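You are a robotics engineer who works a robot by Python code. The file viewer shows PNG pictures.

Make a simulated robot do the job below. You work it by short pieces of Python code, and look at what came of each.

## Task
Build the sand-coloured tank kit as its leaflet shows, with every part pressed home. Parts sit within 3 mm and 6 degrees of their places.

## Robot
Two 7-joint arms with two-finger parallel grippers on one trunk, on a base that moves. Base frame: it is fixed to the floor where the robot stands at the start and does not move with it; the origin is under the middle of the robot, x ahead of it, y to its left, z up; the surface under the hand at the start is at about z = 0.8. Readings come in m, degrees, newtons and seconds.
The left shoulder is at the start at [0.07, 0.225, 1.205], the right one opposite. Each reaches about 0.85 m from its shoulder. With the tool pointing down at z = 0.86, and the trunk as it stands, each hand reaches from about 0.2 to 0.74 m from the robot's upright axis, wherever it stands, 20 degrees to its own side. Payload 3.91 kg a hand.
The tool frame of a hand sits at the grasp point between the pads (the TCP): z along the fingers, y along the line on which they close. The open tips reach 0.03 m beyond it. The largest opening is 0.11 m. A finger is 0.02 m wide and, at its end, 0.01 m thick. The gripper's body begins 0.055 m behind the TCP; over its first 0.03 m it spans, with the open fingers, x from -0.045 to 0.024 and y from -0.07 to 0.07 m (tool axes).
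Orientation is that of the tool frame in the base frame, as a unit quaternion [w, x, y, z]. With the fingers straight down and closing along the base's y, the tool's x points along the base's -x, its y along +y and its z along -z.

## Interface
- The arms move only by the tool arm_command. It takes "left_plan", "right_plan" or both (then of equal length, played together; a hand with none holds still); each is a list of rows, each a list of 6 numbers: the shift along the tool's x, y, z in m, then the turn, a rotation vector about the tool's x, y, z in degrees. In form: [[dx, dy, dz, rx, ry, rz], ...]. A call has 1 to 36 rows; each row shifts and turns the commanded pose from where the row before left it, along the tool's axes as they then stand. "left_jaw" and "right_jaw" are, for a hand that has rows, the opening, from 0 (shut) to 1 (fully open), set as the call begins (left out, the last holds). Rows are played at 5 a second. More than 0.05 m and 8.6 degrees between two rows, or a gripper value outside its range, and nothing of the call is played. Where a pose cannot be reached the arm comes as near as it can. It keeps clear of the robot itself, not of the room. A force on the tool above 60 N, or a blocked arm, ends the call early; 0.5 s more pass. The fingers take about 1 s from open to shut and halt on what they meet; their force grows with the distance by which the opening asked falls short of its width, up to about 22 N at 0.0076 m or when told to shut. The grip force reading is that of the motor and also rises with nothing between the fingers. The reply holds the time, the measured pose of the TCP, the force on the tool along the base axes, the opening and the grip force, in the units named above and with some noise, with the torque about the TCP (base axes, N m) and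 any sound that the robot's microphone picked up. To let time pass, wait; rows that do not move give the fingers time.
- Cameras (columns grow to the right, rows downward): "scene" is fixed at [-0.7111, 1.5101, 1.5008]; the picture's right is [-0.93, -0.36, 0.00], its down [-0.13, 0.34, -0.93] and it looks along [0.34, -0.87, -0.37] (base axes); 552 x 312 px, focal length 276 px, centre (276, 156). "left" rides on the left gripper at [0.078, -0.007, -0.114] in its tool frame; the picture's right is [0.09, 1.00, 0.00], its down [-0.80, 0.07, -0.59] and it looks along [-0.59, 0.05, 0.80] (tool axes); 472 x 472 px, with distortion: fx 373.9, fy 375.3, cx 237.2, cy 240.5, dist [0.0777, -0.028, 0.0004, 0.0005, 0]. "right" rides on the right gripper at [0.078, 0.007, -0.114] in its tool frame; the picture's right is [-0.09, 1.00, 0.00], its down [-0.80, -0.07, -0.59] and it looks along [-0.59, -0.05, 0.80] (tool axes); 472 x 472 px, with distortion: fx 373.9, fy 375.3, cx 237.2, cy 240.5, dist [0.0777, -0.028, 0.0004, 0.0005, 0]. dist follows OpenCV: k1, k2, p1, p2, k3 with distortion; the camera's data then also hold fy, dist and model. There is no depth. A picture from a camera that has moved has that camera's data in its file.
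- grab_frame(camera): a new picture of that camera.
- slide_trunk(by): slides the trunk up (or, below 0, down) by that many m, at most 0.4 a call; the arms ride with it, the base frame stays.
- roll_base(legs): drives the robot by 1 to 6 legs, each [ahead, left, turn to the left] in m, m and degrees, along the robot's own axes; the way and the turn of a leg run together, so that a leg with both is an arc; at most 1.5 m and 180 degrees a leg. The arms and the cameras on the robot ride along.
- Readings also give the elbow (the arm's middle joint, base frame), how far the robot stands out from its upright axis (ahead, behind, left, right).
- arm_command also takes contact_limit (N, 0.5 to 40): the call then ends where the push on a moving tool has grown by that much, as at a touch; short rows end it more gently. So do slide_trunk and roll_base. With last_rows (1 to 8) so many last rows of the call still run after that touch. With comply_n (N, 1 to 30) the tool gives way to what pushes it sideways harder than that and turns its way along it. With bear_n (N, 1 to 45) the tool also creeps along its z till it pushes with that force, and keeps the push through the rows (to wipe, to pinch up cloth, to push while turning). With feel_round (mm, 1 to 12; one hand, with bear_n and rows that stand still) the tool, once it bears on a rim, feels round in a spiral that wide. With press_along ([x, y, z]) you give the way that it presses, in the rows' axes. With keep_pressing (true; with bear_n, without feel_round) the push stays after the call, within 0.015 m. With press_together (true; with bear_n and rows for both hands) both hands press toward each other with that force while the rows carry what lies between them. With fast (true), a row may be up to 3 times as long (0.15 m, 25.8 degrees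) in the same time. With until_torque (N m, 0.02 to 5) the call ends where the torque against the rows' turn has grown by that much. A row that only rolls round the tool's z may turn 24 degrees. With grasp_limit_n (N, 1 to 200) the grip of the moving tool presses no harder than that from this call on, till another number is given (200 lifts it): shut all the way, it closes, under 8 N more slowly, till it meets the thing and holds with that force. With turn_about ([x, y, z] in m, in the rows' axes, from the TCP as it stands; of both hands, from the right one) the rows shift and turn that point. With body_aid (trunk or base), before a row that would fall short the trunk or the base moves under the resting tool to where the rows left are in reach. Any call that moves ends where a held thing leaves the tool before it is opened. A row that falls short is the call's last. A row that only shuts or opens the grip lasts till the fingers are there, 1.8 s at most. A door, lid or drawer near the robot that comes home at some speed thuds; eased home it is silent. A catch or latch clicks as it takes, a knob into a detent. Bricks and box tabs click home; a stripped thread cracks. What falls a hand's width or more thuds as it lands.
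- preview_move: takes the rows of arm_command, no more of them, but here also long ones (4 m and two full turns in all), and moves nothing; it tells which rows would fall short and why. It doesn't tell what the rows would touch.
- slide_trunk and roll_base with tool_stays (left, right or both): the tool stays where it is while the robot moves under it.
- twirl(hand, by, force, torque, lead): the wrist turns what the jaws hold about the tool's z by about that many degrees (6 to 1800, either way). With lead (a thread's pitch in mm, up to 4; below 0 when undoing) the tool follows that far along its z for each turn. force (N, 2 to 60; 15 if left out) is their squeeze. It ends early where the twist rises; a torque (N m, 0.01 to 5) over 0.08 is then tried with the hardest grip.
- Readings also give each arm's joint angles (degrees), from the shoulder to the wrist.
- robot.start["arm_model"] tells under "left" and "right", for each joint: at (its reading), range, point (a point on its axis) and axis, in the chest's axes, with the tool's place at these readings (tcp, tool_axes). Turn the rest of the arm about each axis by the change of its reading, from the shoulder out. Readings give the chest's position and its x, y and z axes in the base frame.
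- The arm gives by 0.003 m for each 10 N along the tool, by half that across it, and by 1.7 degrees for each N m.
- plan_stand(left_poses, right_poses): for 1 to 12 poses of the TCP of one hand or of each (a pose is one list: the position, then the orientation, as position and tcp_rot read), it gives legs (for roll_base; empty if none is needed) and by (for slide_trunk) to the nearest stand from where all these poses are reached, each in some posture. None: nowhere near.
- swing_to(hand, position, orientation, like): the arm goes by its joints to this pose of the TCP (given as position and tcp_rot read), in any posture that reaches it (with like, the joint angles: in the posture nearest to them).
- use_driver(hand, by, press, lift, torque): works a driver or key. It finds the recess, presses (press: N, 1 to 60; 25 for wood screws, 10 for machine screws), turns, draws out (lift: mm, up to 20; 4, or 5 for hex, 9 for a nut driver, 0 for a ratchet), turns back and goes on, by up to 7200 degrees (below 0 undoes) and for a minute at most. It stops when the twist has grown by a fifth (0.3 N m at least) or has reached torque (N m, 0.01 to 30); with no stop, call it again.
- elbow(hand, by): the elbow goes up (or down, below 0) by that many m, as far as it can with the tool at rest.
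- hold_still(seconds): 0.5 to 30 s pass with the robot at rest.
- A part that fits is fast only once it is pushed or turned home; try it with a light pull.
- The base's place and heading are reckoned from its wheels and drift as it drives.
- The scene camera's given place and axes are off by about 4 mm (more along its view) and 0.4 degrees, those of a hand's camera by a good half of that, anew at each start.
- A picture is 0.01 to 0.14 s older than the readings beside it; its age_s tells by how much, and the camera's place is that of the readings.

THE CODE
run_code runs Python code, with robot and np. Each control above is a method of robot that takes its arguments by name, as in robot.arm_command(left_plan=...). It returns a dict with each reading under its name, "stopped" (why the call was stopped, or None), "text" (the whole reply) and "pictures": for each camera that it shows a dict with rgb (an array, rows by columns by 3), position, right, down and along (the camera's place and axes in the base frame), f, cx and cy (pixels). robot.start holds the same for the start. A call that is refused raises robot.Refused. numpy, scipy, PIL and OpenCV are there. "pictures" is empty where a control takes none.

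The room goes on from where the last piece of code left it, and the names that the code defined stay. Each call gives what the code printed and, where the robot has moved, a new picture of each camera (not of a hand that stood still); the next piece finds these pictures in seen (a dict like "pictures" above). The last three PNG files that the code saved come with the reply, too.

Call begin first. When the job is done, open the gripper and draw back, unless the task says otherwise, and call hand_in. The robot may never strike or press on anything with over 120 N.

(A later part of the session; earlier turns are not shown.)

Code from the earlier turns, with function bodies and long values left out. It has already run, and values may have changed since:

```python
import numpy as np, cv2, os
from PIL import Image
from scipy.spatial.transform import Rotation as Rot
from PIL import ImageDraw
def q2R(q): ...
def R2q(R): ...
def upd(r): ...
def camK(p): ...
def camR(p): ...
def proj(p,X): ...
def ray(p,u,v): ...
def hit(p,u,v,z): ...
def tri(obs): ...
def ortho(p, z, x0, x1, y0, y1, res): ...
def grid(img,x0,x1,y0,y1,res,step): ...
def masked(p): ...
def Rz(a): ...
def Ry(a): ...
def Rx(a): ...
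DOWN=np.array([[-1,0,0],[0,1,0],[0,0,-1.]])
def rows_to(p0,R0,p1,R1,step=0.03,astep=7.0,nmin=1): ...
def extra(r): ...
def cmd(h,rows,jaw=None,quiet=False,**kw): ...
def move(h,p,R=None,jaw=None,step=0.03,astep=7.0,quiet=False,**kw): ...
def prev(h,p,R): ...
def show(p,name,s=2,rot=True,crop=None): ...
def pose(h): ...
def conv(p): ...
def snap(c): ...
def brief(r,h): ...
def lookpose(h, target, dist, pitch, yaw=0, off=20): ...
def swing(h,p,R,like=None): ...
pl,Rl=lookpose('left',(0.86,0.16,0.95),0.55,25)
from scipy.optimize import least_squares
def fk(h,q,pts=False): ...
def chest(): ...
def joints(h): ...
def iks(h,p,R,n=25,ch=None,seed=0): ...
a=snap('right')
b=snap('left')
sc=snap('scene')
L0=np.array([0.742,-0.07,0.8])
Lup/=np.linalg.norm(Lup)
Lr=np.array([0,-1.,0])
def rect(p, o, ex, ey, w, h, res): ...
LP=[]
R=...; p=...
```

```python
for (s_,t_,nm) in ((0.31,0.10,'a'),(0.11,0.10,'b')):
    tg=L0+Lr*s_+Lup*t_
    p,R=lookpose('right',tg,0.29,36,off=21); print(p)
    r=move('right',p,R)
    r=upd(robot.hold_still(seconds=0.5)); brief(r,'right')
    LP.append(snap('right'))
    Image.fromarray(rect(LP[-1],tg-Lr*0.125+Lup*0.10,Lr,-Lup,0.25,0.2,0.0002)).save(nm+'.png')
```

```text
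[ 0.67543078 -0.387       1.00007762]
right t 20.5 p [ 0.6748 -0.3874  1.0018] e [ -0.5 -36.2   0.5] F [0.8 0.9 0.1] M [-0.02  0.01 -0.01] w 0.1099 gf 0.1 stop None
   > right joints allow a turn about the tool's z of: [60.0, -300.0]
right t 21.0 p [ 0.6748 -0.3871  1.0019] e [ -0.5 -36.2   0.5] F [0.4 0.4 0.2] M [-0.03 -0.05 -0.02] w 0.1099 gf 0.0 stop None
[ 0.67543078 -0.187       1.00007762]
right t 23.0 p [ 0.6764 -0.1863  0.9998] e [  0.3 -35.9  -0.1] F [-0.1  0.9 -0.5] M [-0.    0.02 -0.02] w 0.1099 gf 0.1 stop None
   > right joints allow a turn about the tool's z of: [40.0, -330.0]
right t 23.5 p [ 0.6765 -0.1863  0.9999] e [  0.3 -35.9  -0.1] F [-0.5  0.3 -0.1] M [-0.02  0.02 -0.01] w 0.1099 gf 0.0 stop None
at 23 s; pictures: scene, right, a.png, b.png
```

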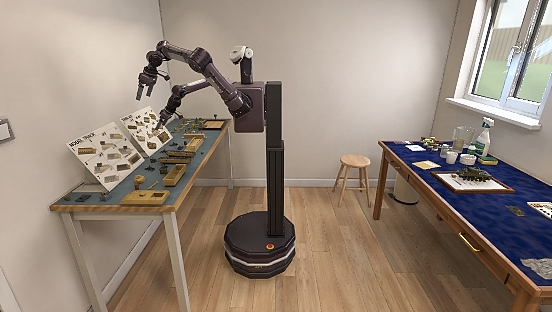

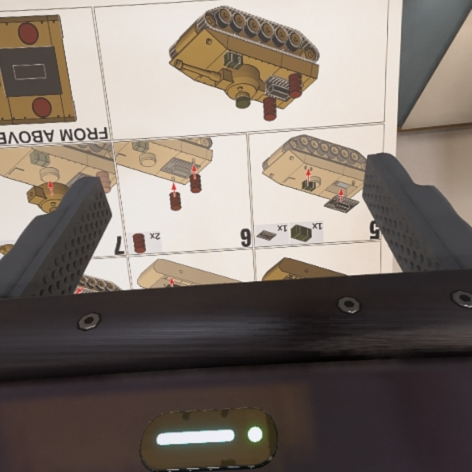

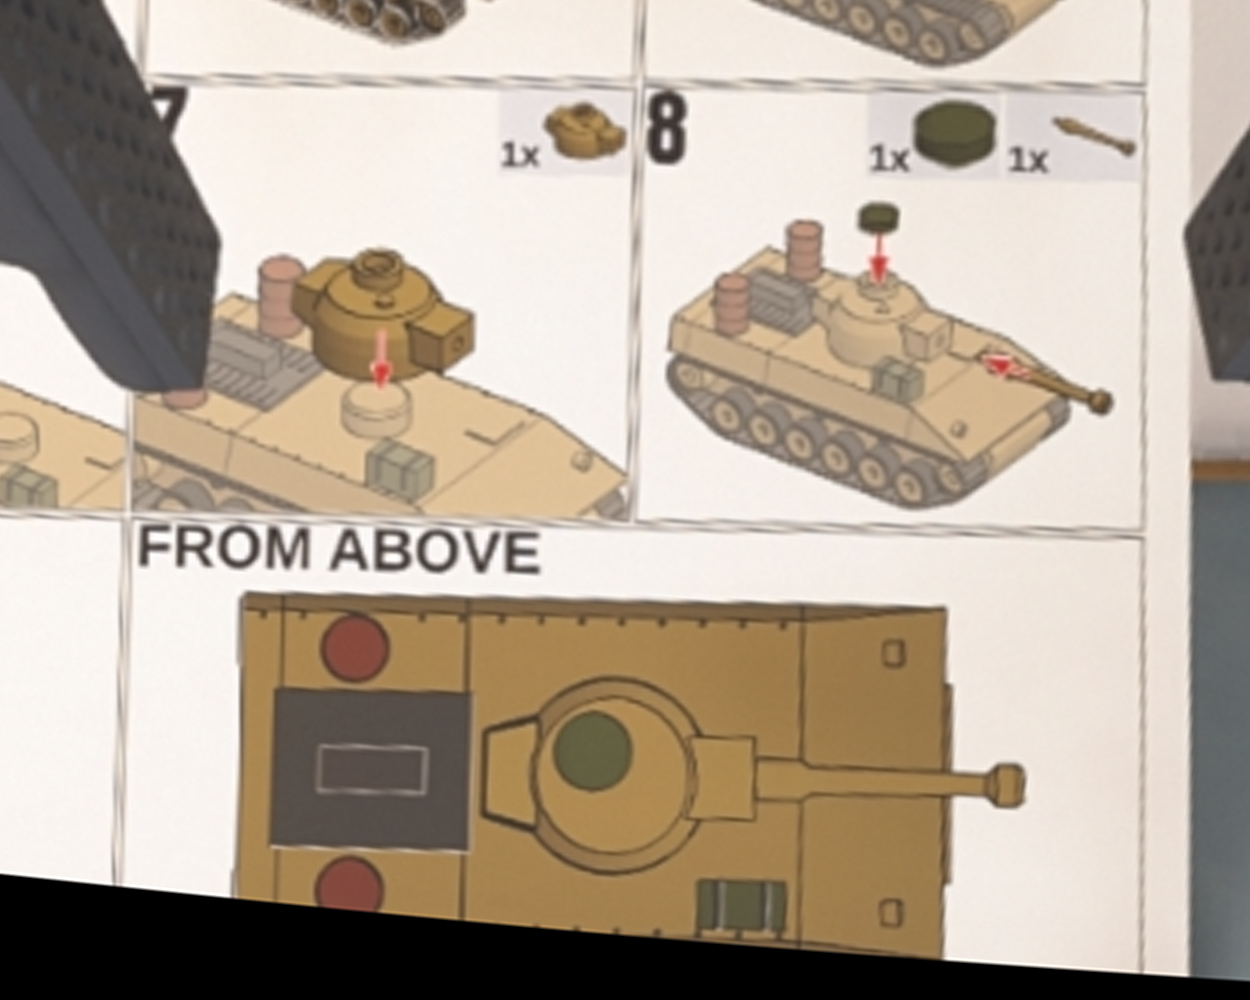

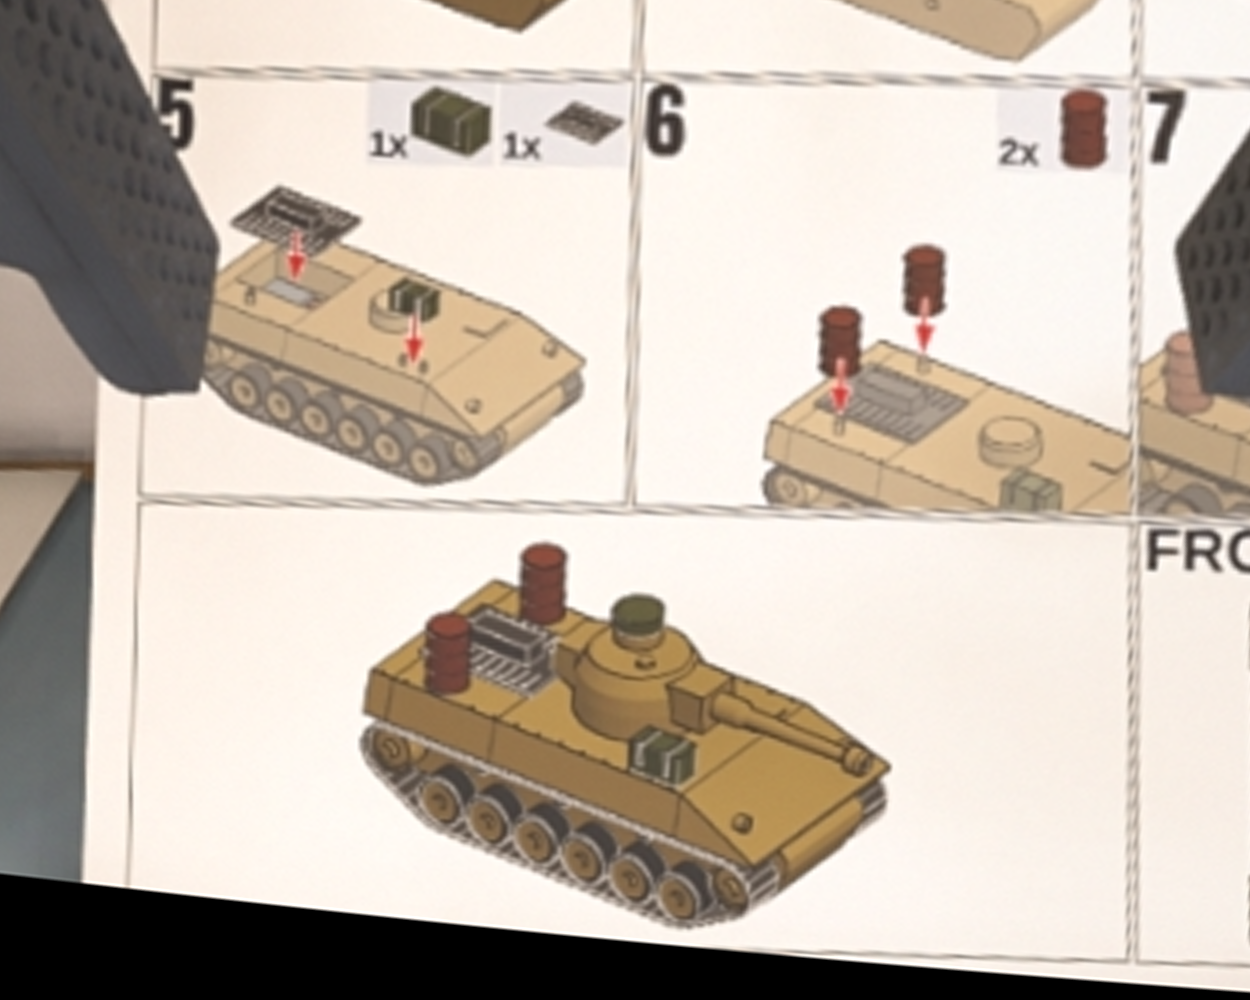

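```python
def settle(h,t=0.5):
    r=upd(robot.hold_still(seconds=t)); return r
def go(h,p,R=None,jaw=None,step=0.03,astep=7.0,fine=False,**kw):
    p0,R0=pose(h)
    if R is None: R=R0
    rows=rows_to(p0,R0,p,R,step,astep)+[[0]*6]*2
    while rows:
        r=cmd(h,rows[:36],jaw,True,**kw); rows=rows[36:]
        if r['stopped']: break
    if fine and not r['stopped']:
        for i in range(2):
            p0,R0=pose(h)
            if np.linalg.norm(p0-p)<0.0003 and np.degrees(Rot.from_matrix(R0.T@R).magnitude())<0.25: break
            if np.linalg.norm(p0-p)>0.01: break
            r=cmd(h,rows_to(p0,R0,p,R)+[[0]*6]*2,None,True,**kw)
    brief(r,h); extra(r)
    return r
for (s_,t_,nm) in ((0.16,0.215,'a'),(0.255,0.215,'b')):
    tg=L0+Lr*s_+Lup*t_
    p,R=lookpose('right',tg,0.215,42,off=19); print(p)
    r=go('right',p,R)
    LP.append(snap('right'))
    Image.fromarray(rect(LP[-1],tg-Lr*0.065+Lup*0.065,Lr,-Lup,0.13,0.11,0.0001)).save(nm+'.png')
```

```text
[ 0.78825191 -0.237       1.06201067]
right t 25.8 p [ 0.7894 -0.2347  1.0607] e [ -0.  -41.8  -0. ] F [-1.5  0.7 -0.3] M [ 0.02 -0.02  0.  ] w 0.1099 gf 0.2 stop None
   > right joints allow a turn about the tool's z of: [250.0, -320.0]
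[ 0.78825191 -0.332       1.06201067]
right t 27.3 p [ 0.7881 -0.334   1.0636] e [ -0.  -41.8  -0. ] F [-0.8  1.   0.5] M [ 0.    0.04 -0.04] w 0.1099 gf 0.1 stop None
   > right joints allow a turn about the tool's z of: [330.0, -310.0]
at 27 s; pictures: scene, right, a.png, b.png
```

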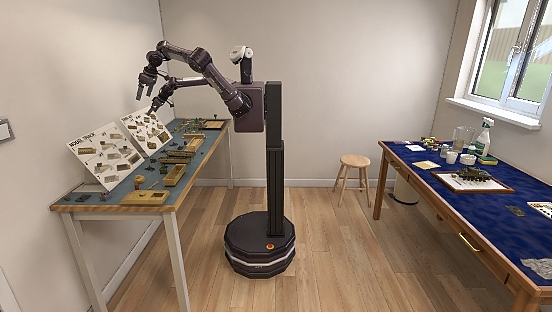

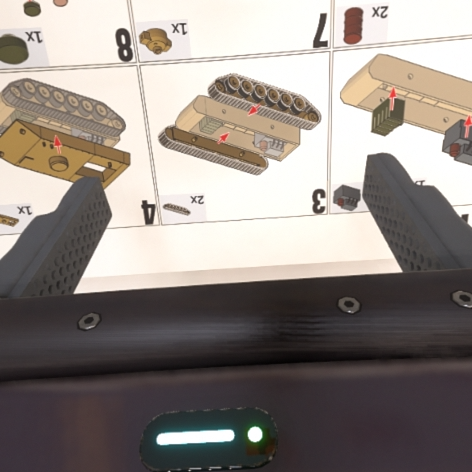

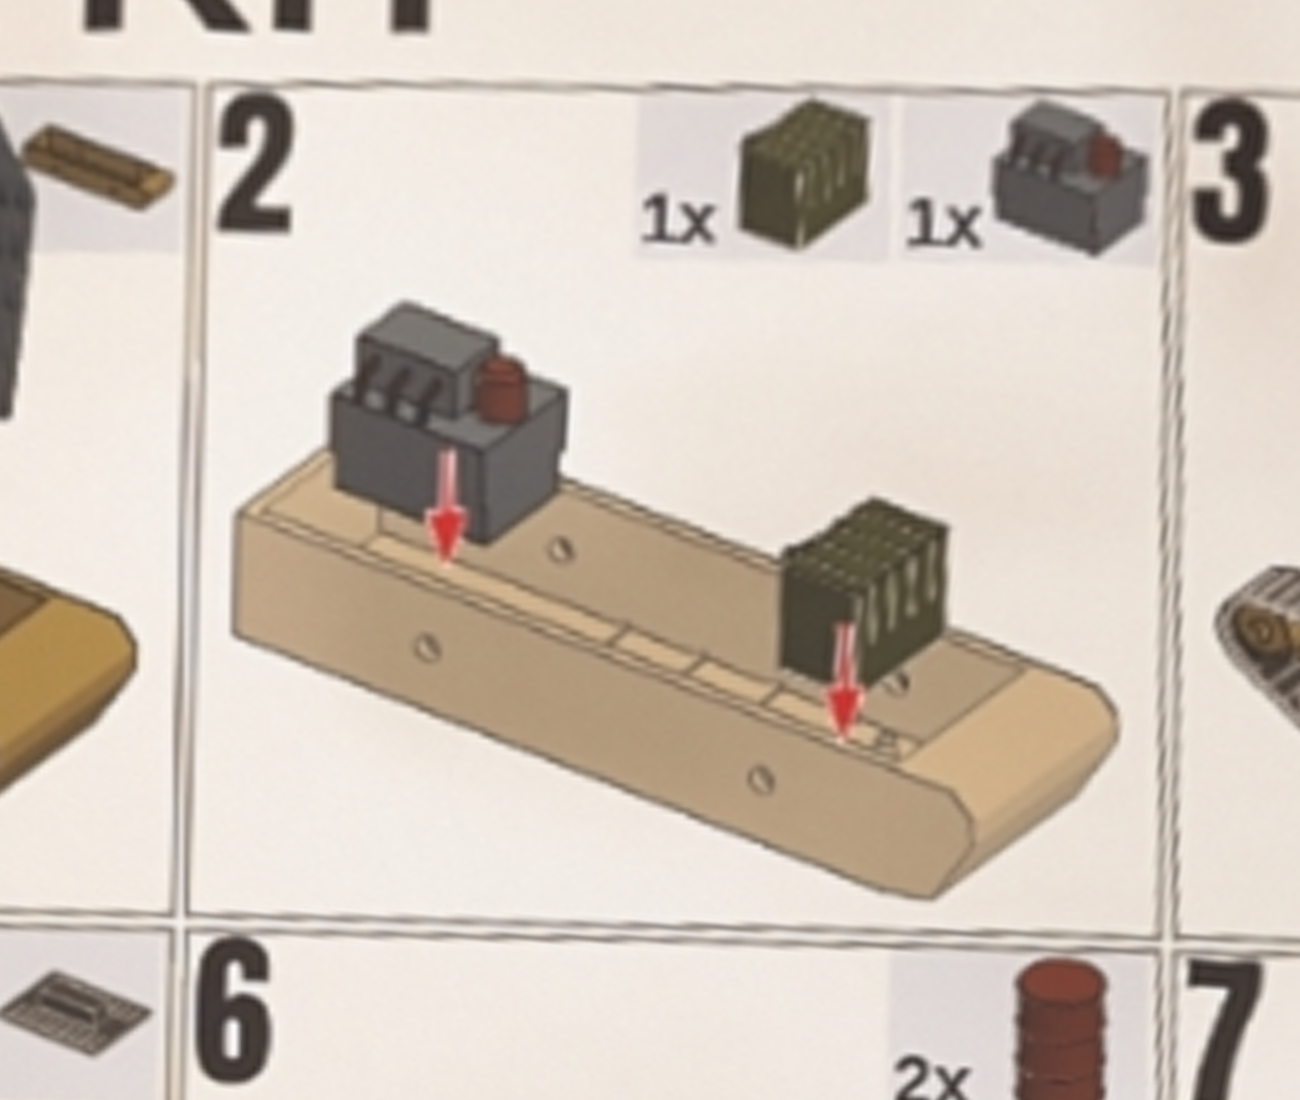

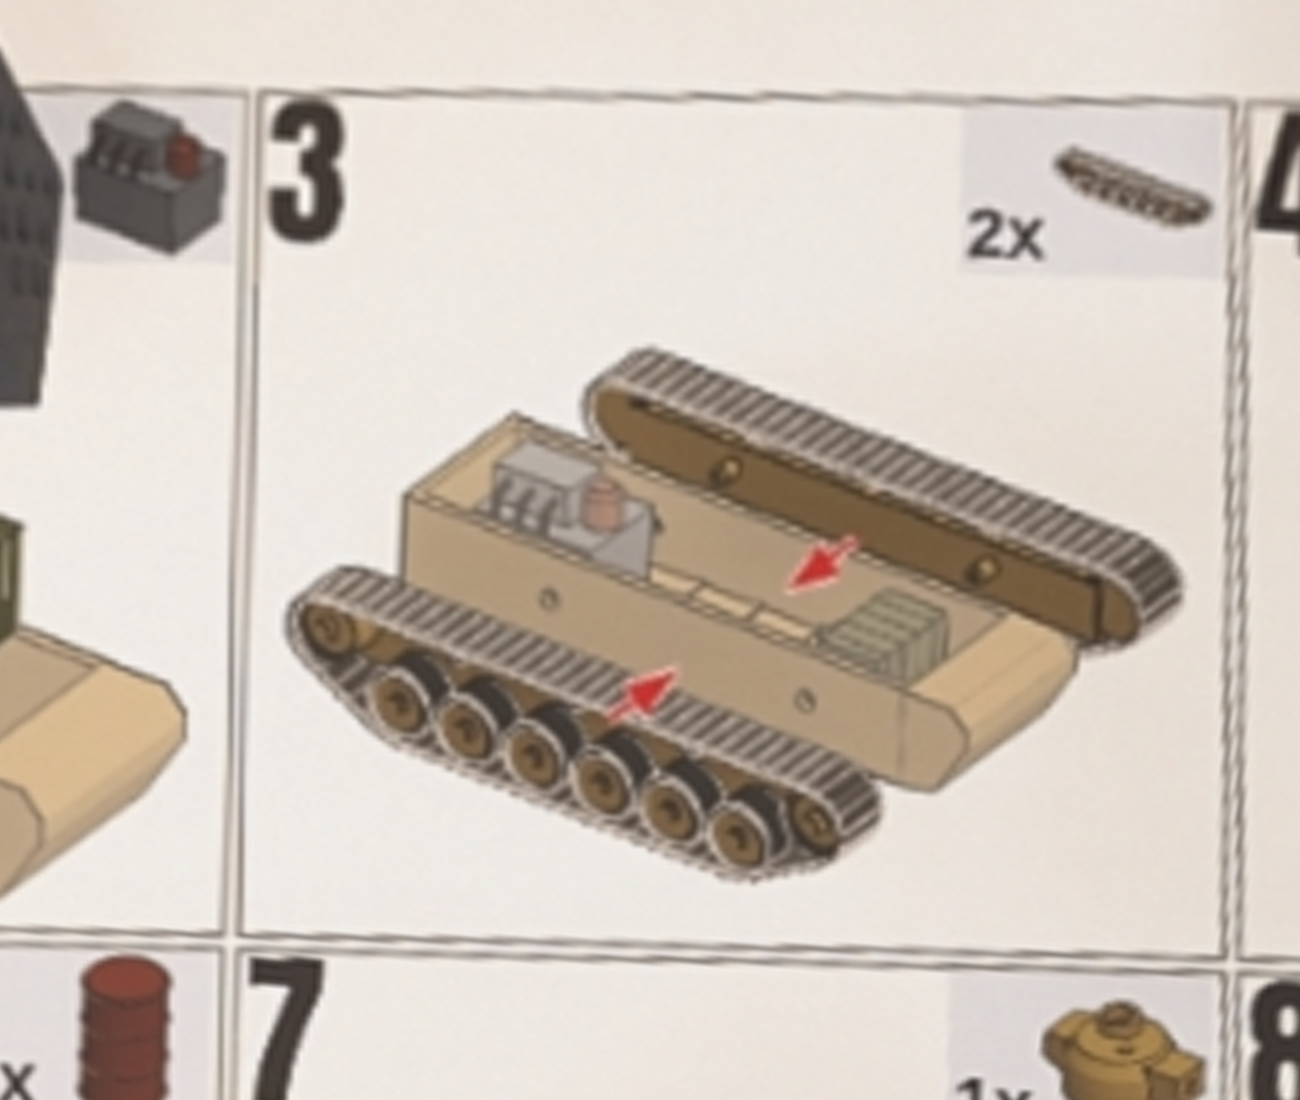

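```python
go('right',(0.55,-0.25,1.10),Ry(-10)@DOWN)
go('left',(0.48,0.2,1.15),DOWN)
print(joints('left'),joints('right'))
r=upd(robot.roll_base(legs=[[0.03,0.22,0]])); print(r['text'])
```

```text
right t 30.0 p [ 0.5475 -0.2494  1.097 ] e [ -0.1 -10.1   0.1] F [-0.3 -0.3  0.1] M [-0.02  0.02 -0.02] w 0.1099 gf 0.0 stop None
   > right joints allow a turn about the tool's z of: [30.0, -320.0]
left t 31.7 p [0.4809 0.1991 1.1508] e [0.  0.  0.3] F [ 0.7 -0.7  0.1] M [-0.02 -0.03 -0.03] w 0.11 gf 0.1 stop None
   > left joints allow a turn about the tool's z of: [320.0, -30.0]
[ 146.9   30.  -131.    97.9  -78.1   45.3  144.7] [ 133.6   40.8 -124.4   93.9  -77.3   23.5  138.5]
time_s: 33.9
left_position: [0.3271, 0.5697, 1.149]
left_tcp_rot: [0.0, -0.184, 0.983, -0.001]
left_force: [-0.9, 0.7, -0.5]
left_moment: [0.0, 0.0, 0.0]
left_grip_width: 0.11
left_grip_force: 0.1
left_joint angles: [146.8, 30.0, -131.0, 97.9, -78.1, 45.2, 144.7]
left_elbow: [0.0293, 0.6307, 1.421]
right_position: [0.5493, 0.1748, 1.0981]
right_tcp_rot: [0.088, -0.181, 0.979, 0.014]
right_force: [-0.3, -0.2, 0.4]
right_moment: [0.02, 0.01, 0.02]
right_grip_width: 0.1099
right_grip_force: 0.0
right_joint angles: [133.6, 40.8, -124.4, 93.8, -77.2, 23.5, 138.5]
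right_elbow: [0.3279, -0.0774, 1.3582]
trunk travel left (down, up): [-0.7, 0.24]
robot x, y, heading: [-0.051, 0.2094, 21.4]
stands out: [0.581, 0.265, 0.443, 0.488]
chest position: [-0.0467, 0.2127, 1.2042]
chest axes: [[0.9319, 0.3626, -0.0044], [-0.3626, 0.9319, -0.0007], [0.0038, 0.0023, 1.0]]
at 34 s; pictures: scene, right, left
```

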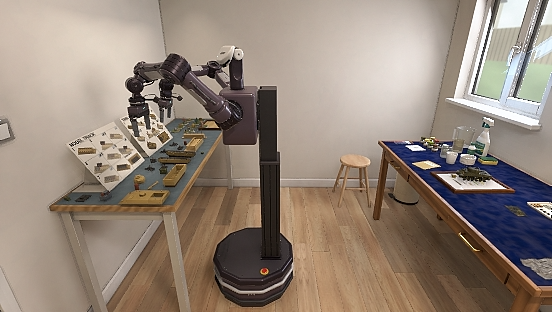

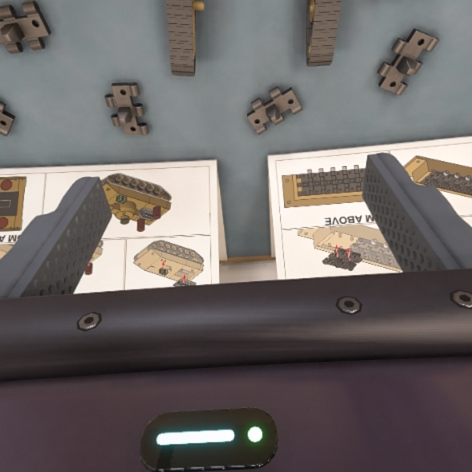

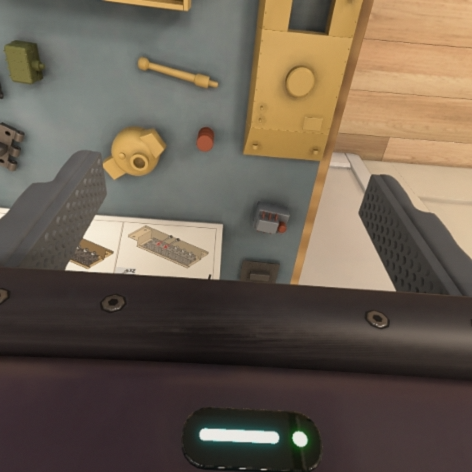

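```python
def top(p,cx,cy,z,w=0.3,h=0.24,res=0.00025,name='a.png',step=0.02):
    a=(cx-h/2,cx+h/2,cy-w/2,cy+w/2,res)
    im=grid(ortho(p,z,*a),*a,step); 
    if name: im.save(name)
    return im
p,R=lookpose('left',(0.46,0.28,0.8),0.33,-12,off=18); print(p)
p2,R2=lookpose('right',(0.53,-0.02,0.8),0.33,-12,off=18); print(p2)
prev('left',p,R); prev('right',p2,R2)
```

```text
[0.47809919 0.287      1.00046629]
[ 0.54809919 -0.027       1.00046629]
every row is in reach
every row is in reach
at 34 s; pictures: scene
```

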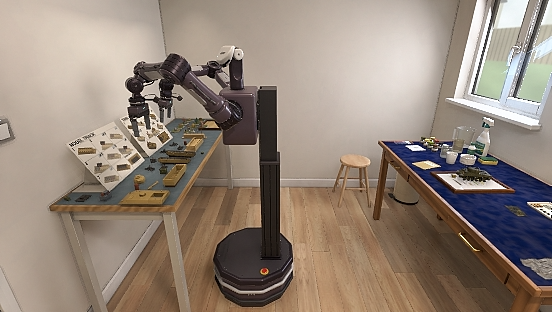

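```python
go('left',p,R); go('right',p2,R2)
a=snap('left'); b=snap('right')
top(a,0.48,0.28,0.8,0.34,0.24,name='a.png'); top(b,0.53,-0.02,0.8,0.34,0.28,name='b.png')
print(joints('left'),joints('right'))
```

```text
left t 36.0 p [0.4788 0.2865 1.0013] e [-0.1 12.2 -0.3] F [0.7 0.4 0.9] M [0.04 0.   0.01] w 0.11 gf 0.0 stop None
   > left joints allow a turn about the tool's z of: [350.0, -10.0]
right t 37.6 p [ 0.5475 -0.0255  1.0023] e [-0.2 11.8 -0.2] F [-0.2 -0.   0. ] M [0.02 0.02 0.  ] w 0.1099 gf 0.1 stop None
   > right joints allow a turn about the tool's z of: [40.0, -310.0]
[ 123.4   15.9 -123.4   96.7  -66.5   40.7  165.9] [ 121.8   29.6 -132.1   82.8  -78.5   38.4  133.3]
at 38 s; pictures: scene, right, left, a.png, b.png
```

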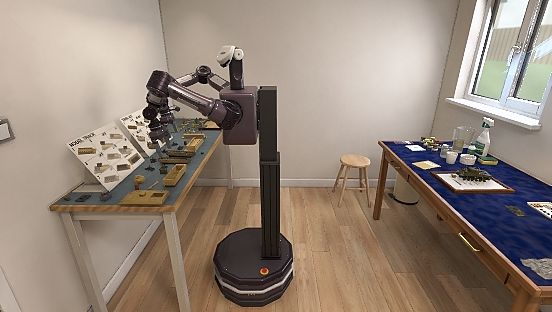

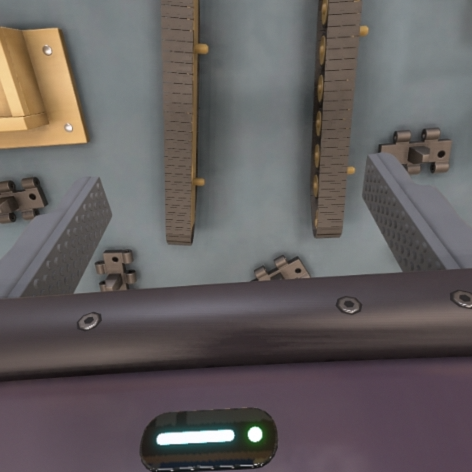

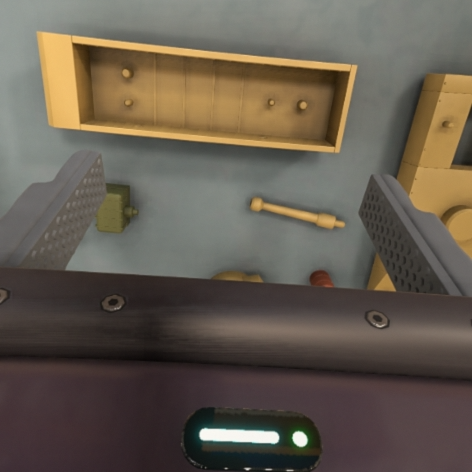

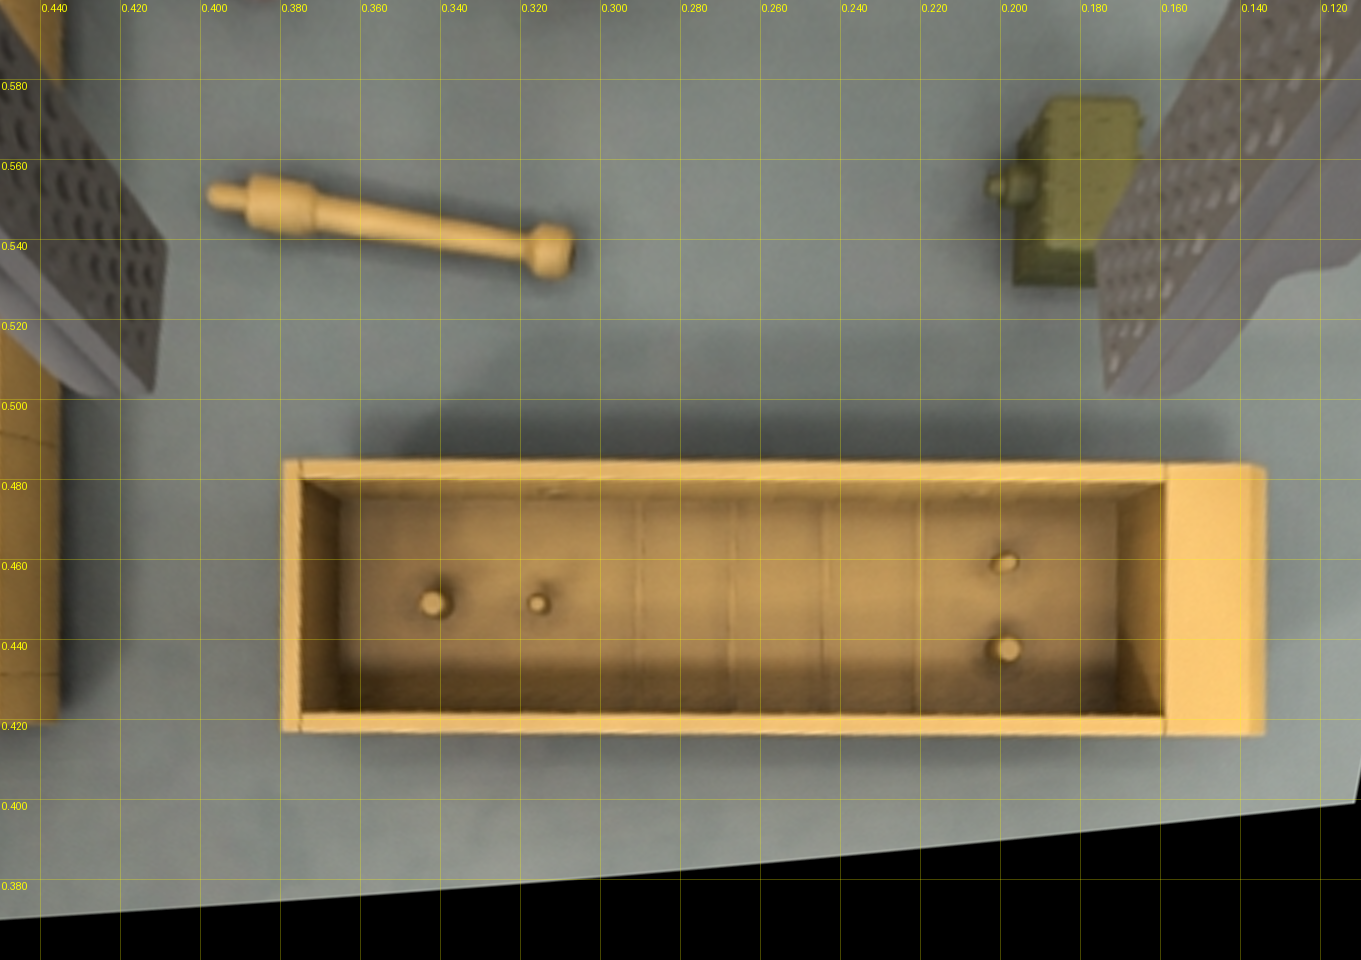

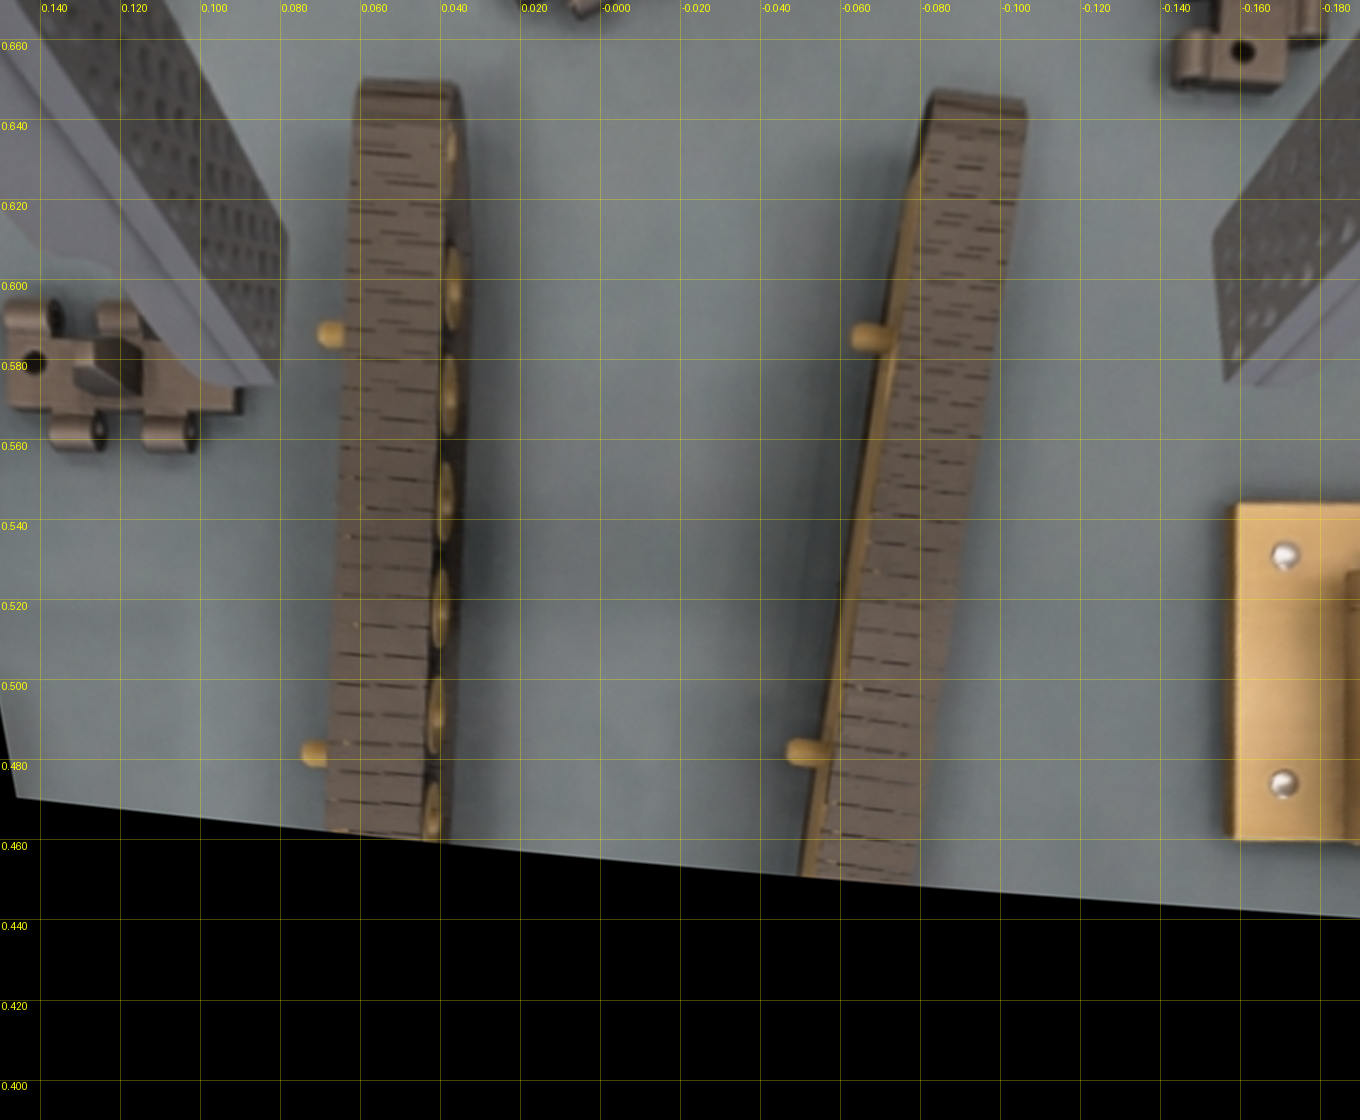

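```python
go('right',(0.5,-0.12,1.05),DOWN)
CL=[a]
for yaw,pitch,dist,tg in ((-45,0,0.30,(0.45,0.26,0.82)),(-90,0,0.32,(0.45,0.26,0.82)),(-135,0,0.30,(0.45,0.26,0.82)),(-180,0,0.30,(0.45,0.26,0.82)),(-180,20,0.30,(0.45,0.26,0.82))):
    p,R=lookpose('left',tg,dist,pitch,yaw,off=18)
    r=go('left',p,R); print(joints('left'))
    CL.append(snap('left'))
def sheet(ps,name,s=1.0,cols=3,crop=(0,0,472,290)):
    ims=[Image.fromarray(p['rgb']).crop(crop) for p in ps]
    w,h=int(ims[0].width*s),int(ims[0].height*s)
    S=Image.new('RGB',(w*cols,h*((len(ims)+cols-1)//cols)))
    for i,im in enumerate(ims): S.paste(im.resize((w,h),Image.LANCZOS),((i%cols)*w,(i//cols)*h))
    S.save(name)
sheet(CL,'a.png',1.5,2)
```

```text
right t 39.7 p [ 0.5006 -0.1206  1.0489] e [ 0.1  0.1 -0. ] F [-0.8 -0.5  0. ] M [0.02 0.   0.  ] w 0.1099 gf 0.0 stop None
   > right joints allow a turn about the tool's z of: [40.0, -300.0]
left t 41.6 p [0.4438 0.2753 0.9904] e [  0.3   0.1 -44.9] F [0.1 0.4 0.4] M [ 0.01 -0.01 -0.01] w 0.11 gf 0.0 stop None
   > left joints allow a turn about the tool's z of: [320.0, -40.0]
[ 126.9   19.4 -121.   113.6  -60.6   24.7  135.9]
left t 43.7 p [0.456  0.2784 1.0119] e [ -0.3   0.2 -89.8] F [0.4 0.  0.1] M [0.   0.   0.01] w 0.11 gf 0.0 stop None
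   > left joints allow a turn about the tool's z of: [270.0, -90.0]
[ 133.5   17.2 -126.4  111.8  -55.1   30.8   90.7]
left t 46.3 p [0.466  0.2664 0.991 ] e [ 4.000e-01 -1.000e-01 -1.352e+02] F [-0.3  0.3  0.6] M [ 0.04  0.04 -0.03] w 0.11 gf 0.1 stop None
   > left joints allow a turn about the tool's z of: [230.0, -130.0]
[ 133.2   12.6 -130.5  109.7  -48.7   30.    47.7]
left t 48.3 p [0.465  0.2539 0.9909] e [-1.000e-01  2.000e-01 -1.799e+02] F [-0.8 -0.4  0.1] M [ 0.02 -0.02 -0.04] w 0.11 gf 0.0 stop None
   > left joints allow a turn about the tool's z of: [190.0, -180.0]
[ 133.3   10.3 -129.8  108.7  -48.4   30.9    4.7]
left t 49.6 p [0.5206 0.2528 0.9761] e [  -0.3  -20.2 -179.9] F [ 0.1 -0.1 -0.5] M [-0.04 -0.01  0.02] w 0.11 gf 0.1 stop None
   > left joints allow a turn about the tool's z of: [160.0, -200.0]
[ 120.3   -1.3 -137.4   76.   -56.2   59.8  -16.6]
at 50 s; pictures: scene, right, left, a.png
```

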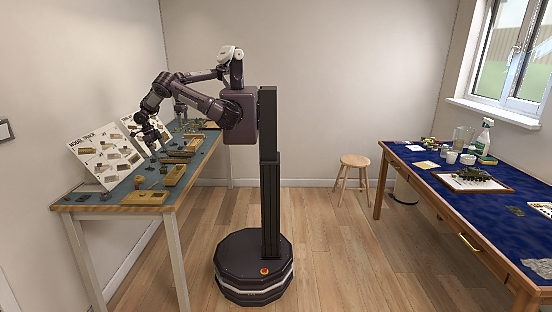

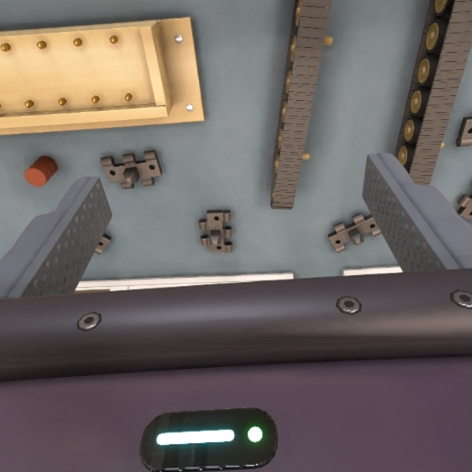

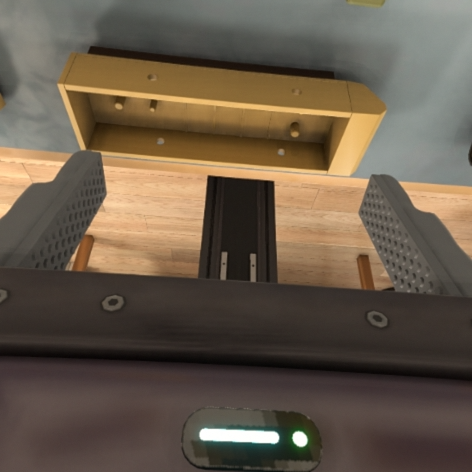

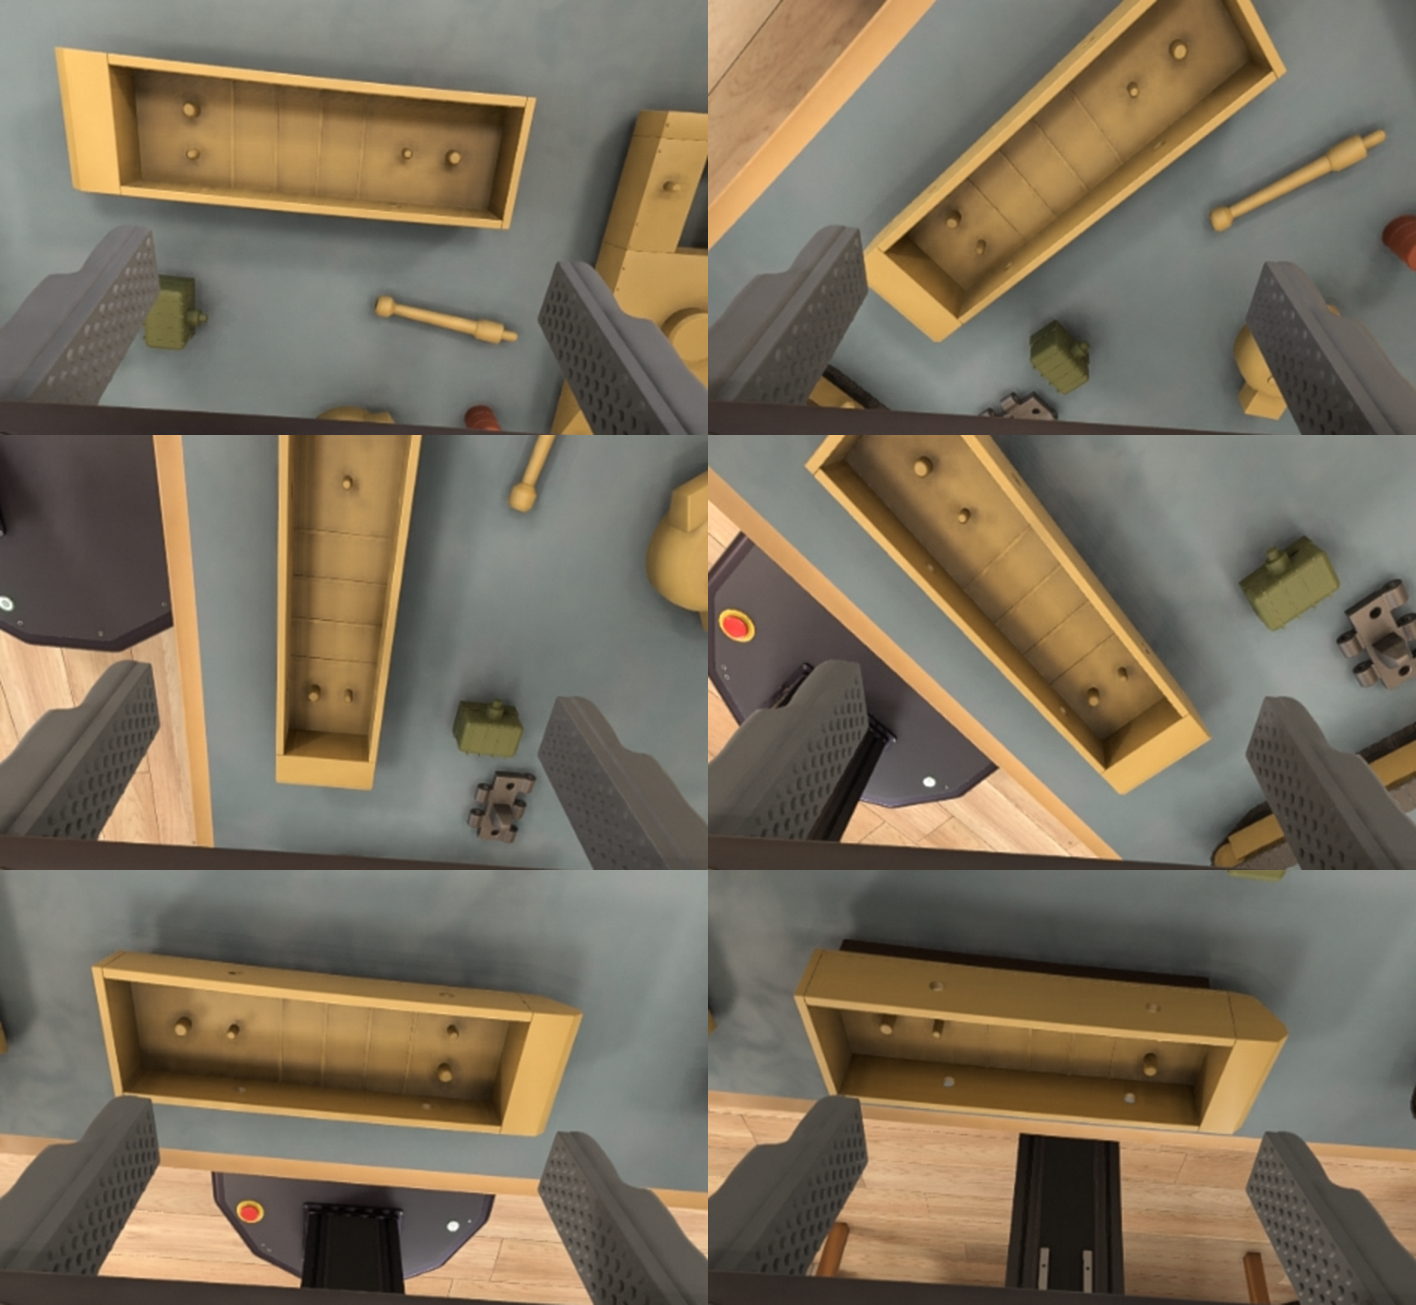

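```python
def sp(i,x,y,s=1.5,cols=2,w=708,h=435): return ((x-(i%cols)*w+.5)/s-.5,(y-(i//cols)*h+.5)/s-.5)
raw={'BR':{0:(454,158),1:(1179,50),3:(922,467),4:(182,1027),5:(886,1028)},
'SR':{0:(407,154),1:(1133,90),2:(347,483),3:(963,517),4:(232,1032),5:(937,1033)},
'BF':{0:(189,109),1:(953,219),2:(313,693),3:(1093,698),4:(444,1073),5:(1150,1071)},
'SF':{0:(192,154),1:(980,247),2:(349,696),3:(1123,675),4:(452,1032)},
'CN':{0:(535,98),3:(807,467)},'CF':{0:(508,228),1:(1284,73),4:(93,968),5:(795,995)}}
OBS={k:[(CL[i],)+sp(i,*xy) for i,xy in v.items()] for k,v in raw.items()}
for k,o in OBS.items(): print(k,*tri(o))
# consistency of the camera pose with the tool pose
for p in CL:
    print(np.round(p['tR'].T@(p['position']-p['tp']),4), np.round(Rot.from_matrix(p['tR'].T@camR(p)).as_rotvec(degrees=True),2))
```

```text
BR [0.44847539 0.33881689 0.82394679] [array([2., 1.]), array([0.3, 0.2]), array([-0. ,  1.8]), array([-0.2,  0.7]), array([ 1.7, -0.9])]
SR [0.44805074 0.31454521 0.82348675] [array([1.9, 0.4]), array([ 0. , -0.2]), array([ 1.3, -0.2]), array([0. , 1.5]), array([0.2, 1.2]), array([ 1.4, -0.7])]
BF [0.43703826 0.20612066 0.82308453] [array([3.1, 0.5]), array([-1. ,  0.5]), array([1.3, 0.3]), array([-0.4,  1.6]), array([0.4, 1.3]), array([ 0.2, -1.6])]
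SF [0.45777483 0.20506824 0.81982013] [array([2. , 0.4]), array([-0.6, -0.2]), array([ 0.6, -0.3]), array([0., 1.]), array([ 1.2, -0.1])]
CN [0.41855541 0.36703439 0.84218009] [array([ 0.6, -0.2]), array([0.8, 0.3])]
CF [0.47722509 0.36596793 0.84729798] [array([1.3, 1.2]), array([ 0.5, -1.3]), array([ 0.7, -0.6]), array([2.2, 1. ])]
[ 0.0776 -0.0077 -0.1148] [-29.56 -26.9   81.75]
[ 0.077  -0.0064 -0.1143] [-29.48 -26.99  81.89]
[ 0.078  -0.0074 -0.1135] [-29.58 -27.05  81.82]
[ 0.078  -0.0074 -0.115 ] [-29.44 -26.81  81.84]
[ 0.0763 -0.0072 -0.1155] [-29.48 -27.04  81.82]
[ 0.0782 -0.0082 -0.1159] [-29.65 -26.88  81.91]
at 50 s; pictures: none, as the robot has not moved
```

```python
for i in range(6):
    r=robot.grab_frame(camera='left'); p=r['pictures']['left']
    print(r.get('time_s'),r.get('left_position'),r.get('left_tcp_rot'),p['position'],p['along'],p['age_s'])
print(r['text'])
for i in range(4):
    r=upd(robot.hold_still(seconds=0.5)); print(r['left_position'],r['left_tcp_rot'],r['left_joint angles'],r['chest position'],r['left_force'])
```

```text
None None None [0.4985 0.4706 1.0579] [-0.7597 -0.3483 -0.5491] 0.055
None None None [0.4985 0.4706 1.0579] [-0.7597 -0.3483 -0.5491] 0.055
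None None None [0.4985 0.4706 1.0579] [-0.7597 -0.3483 -0.5491] 0.055
None None None [0.4985 0.4706 1.0579] [-0.7597 -0.3483 -0.5491] 0.055
None None None [0.4985 0.4706 1.0579] [-0.7597 -0.3483 -0.5491] 0.055
None None None [0.4985 0.4706 1.0579] [-0.7597 -0.3483 -0.5491] 0.055
taken
[0.3959, 0.4221, 0.9757] [0.031, 0.968, 0.18, -0.173] [120.3, -1.4, -137.4, 76.0, -56.2, 59.7, -16.5] [-0.0461, 0.2109, 1.2061] [0.4, 0.1, -0.4]
[0.397, 0.4226, 0.9746] [0.031, 0.968, 0.18, -0.173] [120.4, -1.4, -137.4, 76.0, -56.2, 59.7, -16.5] [-0.046, 0.2109, 1.2061] [0.1, 0.2, 0.7]
[0.397, 0.4226, 0.9746] [0.031, 0.968, 0.18, -0.173] [120.4, -1.4, -137.4, 76.0, -56.2, 59.7, -16.5] [-0.046, 0.2109, 1.2061] [0.0, 0.1, 0.4]
[0.397, 0.4226, 0.9746] [0.031, 0.968, 0.18, -0.173] [120.4, -1.4, -137.4, 76.0, -56.2, 59.7, -16.5] [-0.046, 0.2109, 1.2061] [-0.1, 0.2, 0.7]
at 52 s; pictures: scene
```

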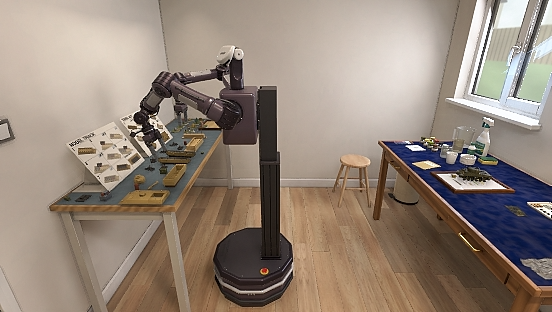

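```python
from scipy.ndimage import map_coordinates, gaussian_filter
CAL={'left':np.zeros(6),'right':np.zeros(6)}   # camera-frame shift (m) and rotvec (rad)
def adj(p,d):
    q=dict(p); R=camR(p); q['position']=p['position']+R@d[:3]; R2=R@Rot.from_rotvec(d[3:]).as_matrix()
    q['right'],q['down'],q['along']=R2.T; return q
FM={'left':[(0,215),(30,180),(55,178),(78,147),(106,148),(110,200),(72,264),(402,282),(355,210),(369,170),(396,172),(420,203),(445,210),(472,240),(472,472),(0,472)],
    'right':[(0,250),(33,212),(55,205),(78,173),(103,173),(116,215),(78,288),(398,268),(359,195),(364,150),(392,149),(418,180),(440,184),(472,215),(472,472),(0,472)]}
def freemask(p):
    if 'mask' in p: return p['mask']
    m=np.ones((472,472),np.uint8); cv2.fillPoly(m,[np.array(FM[p['cam']],np.int32)],0); m[:3]=0; m[:,:3]=0; m[:,-3:]=0; return m
def seg(a,b,n,pol=0,trim=0.08):
    a=np.array(a,float); b=np.array(b,float); t=np.linspace(trim,1-trim,n)[:,None]
    return np.c_[a+(b-a)*t, np.tile((b-a)/np.linalg.norm(b-a),(n,1)), np.full(n,pol)]
def circ(c,r,n,pol=0,a0=0,a1=360,ex=(1,0,0),ey=(0,1,0)):
    a=np.radians(np.linspace(a0,a1,n,endpoint=False))[:,None]; ex=np.array(ex,float); ey=np.array(ey,float)
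    return np.c_[np.array(c)+r*(np.cos(a)*ex+np.sin(a)*ey), -np.sin(a)*ex+np.cos(a)*ey, np.full(n,pol)]
def xf(S,t,R):
    return np.c_[S[:,:3]@R.T+t,S[:,3:6]@R.T,S[:,6]]
def find_edges(p,S,rng=4,ch=(1,0.3,-0.3),minG=3):
    # pol=+1: brighter on the left of the tangent, seen from the camera
    g=p['rgb'].astype(float)@np.array(ch,float)
    uv=proj(p,S[:,:3]); t=proj(p,S[:,:3]+S[:,3:6]*1e-4)-uv; t/=np.linalg.norm(t,axis=1)[:,None]+1e-12
    n=np.c_[t[:,1],-t[:,0]]; s=np.arange(-rng-1,rng+1.01,0.25)
    prof=0
    for k in (-1.5,0,1.5):
        P=uv[:,None]+n[:,None]*s[None,:,None]+t[:,None]*k
        prof=prof+map_coordinates(g,[P[...,1],P[...,0]],order=3,mode='nearest')/3
    G=prof[:,6:]-prof[:,:-6]; sc=s[3:-3]
    G=np.where(S[:,6:7]==0,np.abs(G),G*S[:,6:7])
    i=np.clip((G*np.exp(-(sc/(1.5*rng))**2)).argmax(1),1,len(sc)-2); k=np.arange(len(S))
    a_,b_,c_=G[k,i-1],G[k,i],G[k,i+1]; den=a_-2*b_+c_
    off=sc[i]+0.25*np.clip(0.5*(a_-c_)/np.where(np.abs(den)<1e-6,-1e-6,den),-1,1)
    E=uv+n*off[:,None]; m=freemask(p); ui=np.clip(np.round(E).astype(int),0,471)
    ok=(b_>minG)&(m[ui[:,1],ui[:,0]]>0)&(np.abs(off)<rng)
    return E,n,ok
def fit(views,model,x0,scale,rngs=(5,3,2),prior=None,**kw):
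    # model(x,i) -> (camera, samples)
    x=np.array(x0,float); scale=np.array(scale,float)
    for rg in rngs:
        ED=[find_edges(*model(x,i),rg,**kw) for i in range(views)]
        def f(z):
            out=[]
            for i,(E,n,ok) in enumerate(ED):
                p,S=model(z*scale,i); out.append((((proj(p,S[:,:3])-E)*n).sum(1))[ok])
            if prior: out.append(prior(z*scale))
            return np.concatenate(out)
        s=least_squares(f,x/scale,loss='soft_l1',f_scale=0.4,diff_step=None); x=s.x*scale
    print('n',len(s.fun),'med res',np.round(np.median(np.abs(s.fun)),2))
    return x
def overlay(p,S,s=3,crop=None,col=(0,255,255),pts=None):
    crop=crop or (0,0,472,300)
    im=Image.fromarray(p['rgb']).crop(crop); im=im.resize((int(im.width*s),int(im.height*s)),Image.BICUBIC); d=ImageDraw.Draw(im)
    if S is not None:
      for u,v in proj(p,np.atleast_2d(S)[:,:3]):
        x=(u-crop[0]+.5)*s; y=(v-crop[1]+.5)*s; d.ellipse([x-1,y-1,x+1,y+1],fill=col)
    return im
def tile(ims,name,cols=2):
    w=max(i.width for i in ims); h=max(i.height for i in ims)
    S=Image.new('RGB',(w*cols,h*((len(ims)+cols-1)//cols)))
    for i,im in enumerate(ims): S.paste(im,((i%cols)*w,(i//cols)*h))
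    S.save(name)
def loop(P,ns,pol):
    return np.vstack([seg(P[i],P[(i+1)%len(P)],ns[i],pol) for i in range(len(P)) if ns[i]])
# hull frame: x to the nose, y to its left, origin at the rim's rear outer middle
def hull_rim(W=0.059,w=0.004,Li=0.188):
    o=loop([(0,-W/2,0),(Li,-W/2,0),(Li,W/2,0),(0,W/2,0)],[25,0,25,12],1)
    i=loop([(w,-W/2+w,0),(Li,-W/2+w,0),(Li,W/2-w,0),(w,W/2-w,0)],[25,12,25,12],-1)
    return np.vstack([o,i])
def mdl(x,i):
    return adj(CL[i],x[7:13]+x[13+6*i:19+6*i]), xf(hull_rim(*x[4:7]),x[:3],Rz(x[3]))
n=len(CL); sg=np.r_[[0.0005]*3,[0.001]*3]
x0=np.r_[0.448,0.366,0.846,-90.2,0.059,0.004,0.188,np.zeros(6+6*n)]
sc_=np.r_[[0.001]*3,0.3,[0.001]*3,np.tile(sg,n+1)]
x=fit(n,mdl,x0,sc_,(4,3,2,2),prior=lambda x:np.r_[x[13:]/np.tile(sg,n)*0.5,x[7:13]/np.r_[[0.002]*3,[0.004]*3]*0.5])
print(np.round(x[:7],4),np.round(x[7:10]*1000,2),np.round(np.degrees(x[10:13]),2))
for i in range(n): print(np.round(x[13+6*i:16+6*i]*1000,2),np.round(np.degrees(x[16+6*i:19+6*i]),2))
tile([overlay(*mdl(x,i),1.5) for i in range(n)],'a.png')
```

```text
n 775 med res 0.07
[ 4.48900e-01  3.66100e-01  8.48500e-01 -9.03193e+01  5.81000e-02
  4.00000e-03  1.88500e-01] [ 0.52 -0.29  0.08] [-0.22  0.03  0.08]
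[ 0.15  0.34 -0.12] [-0.01  0.01  0.01]
[-0.74  0.13 -0.5 ] [-0.   -0.02 -0.02]
[ 0.64 -0.27  0.07] [0.02 0.03 0.  ]
[-0.12  0.47  0.  ] [-0.01  0.   -0.02]
[-0.14 -0.51 -0.01] [ 0.03 -0.01 -0.01]
[ 0.16 -0.18  0.98] [-0.02  0.    0.04]
at 52 s; pictures: a.png
```

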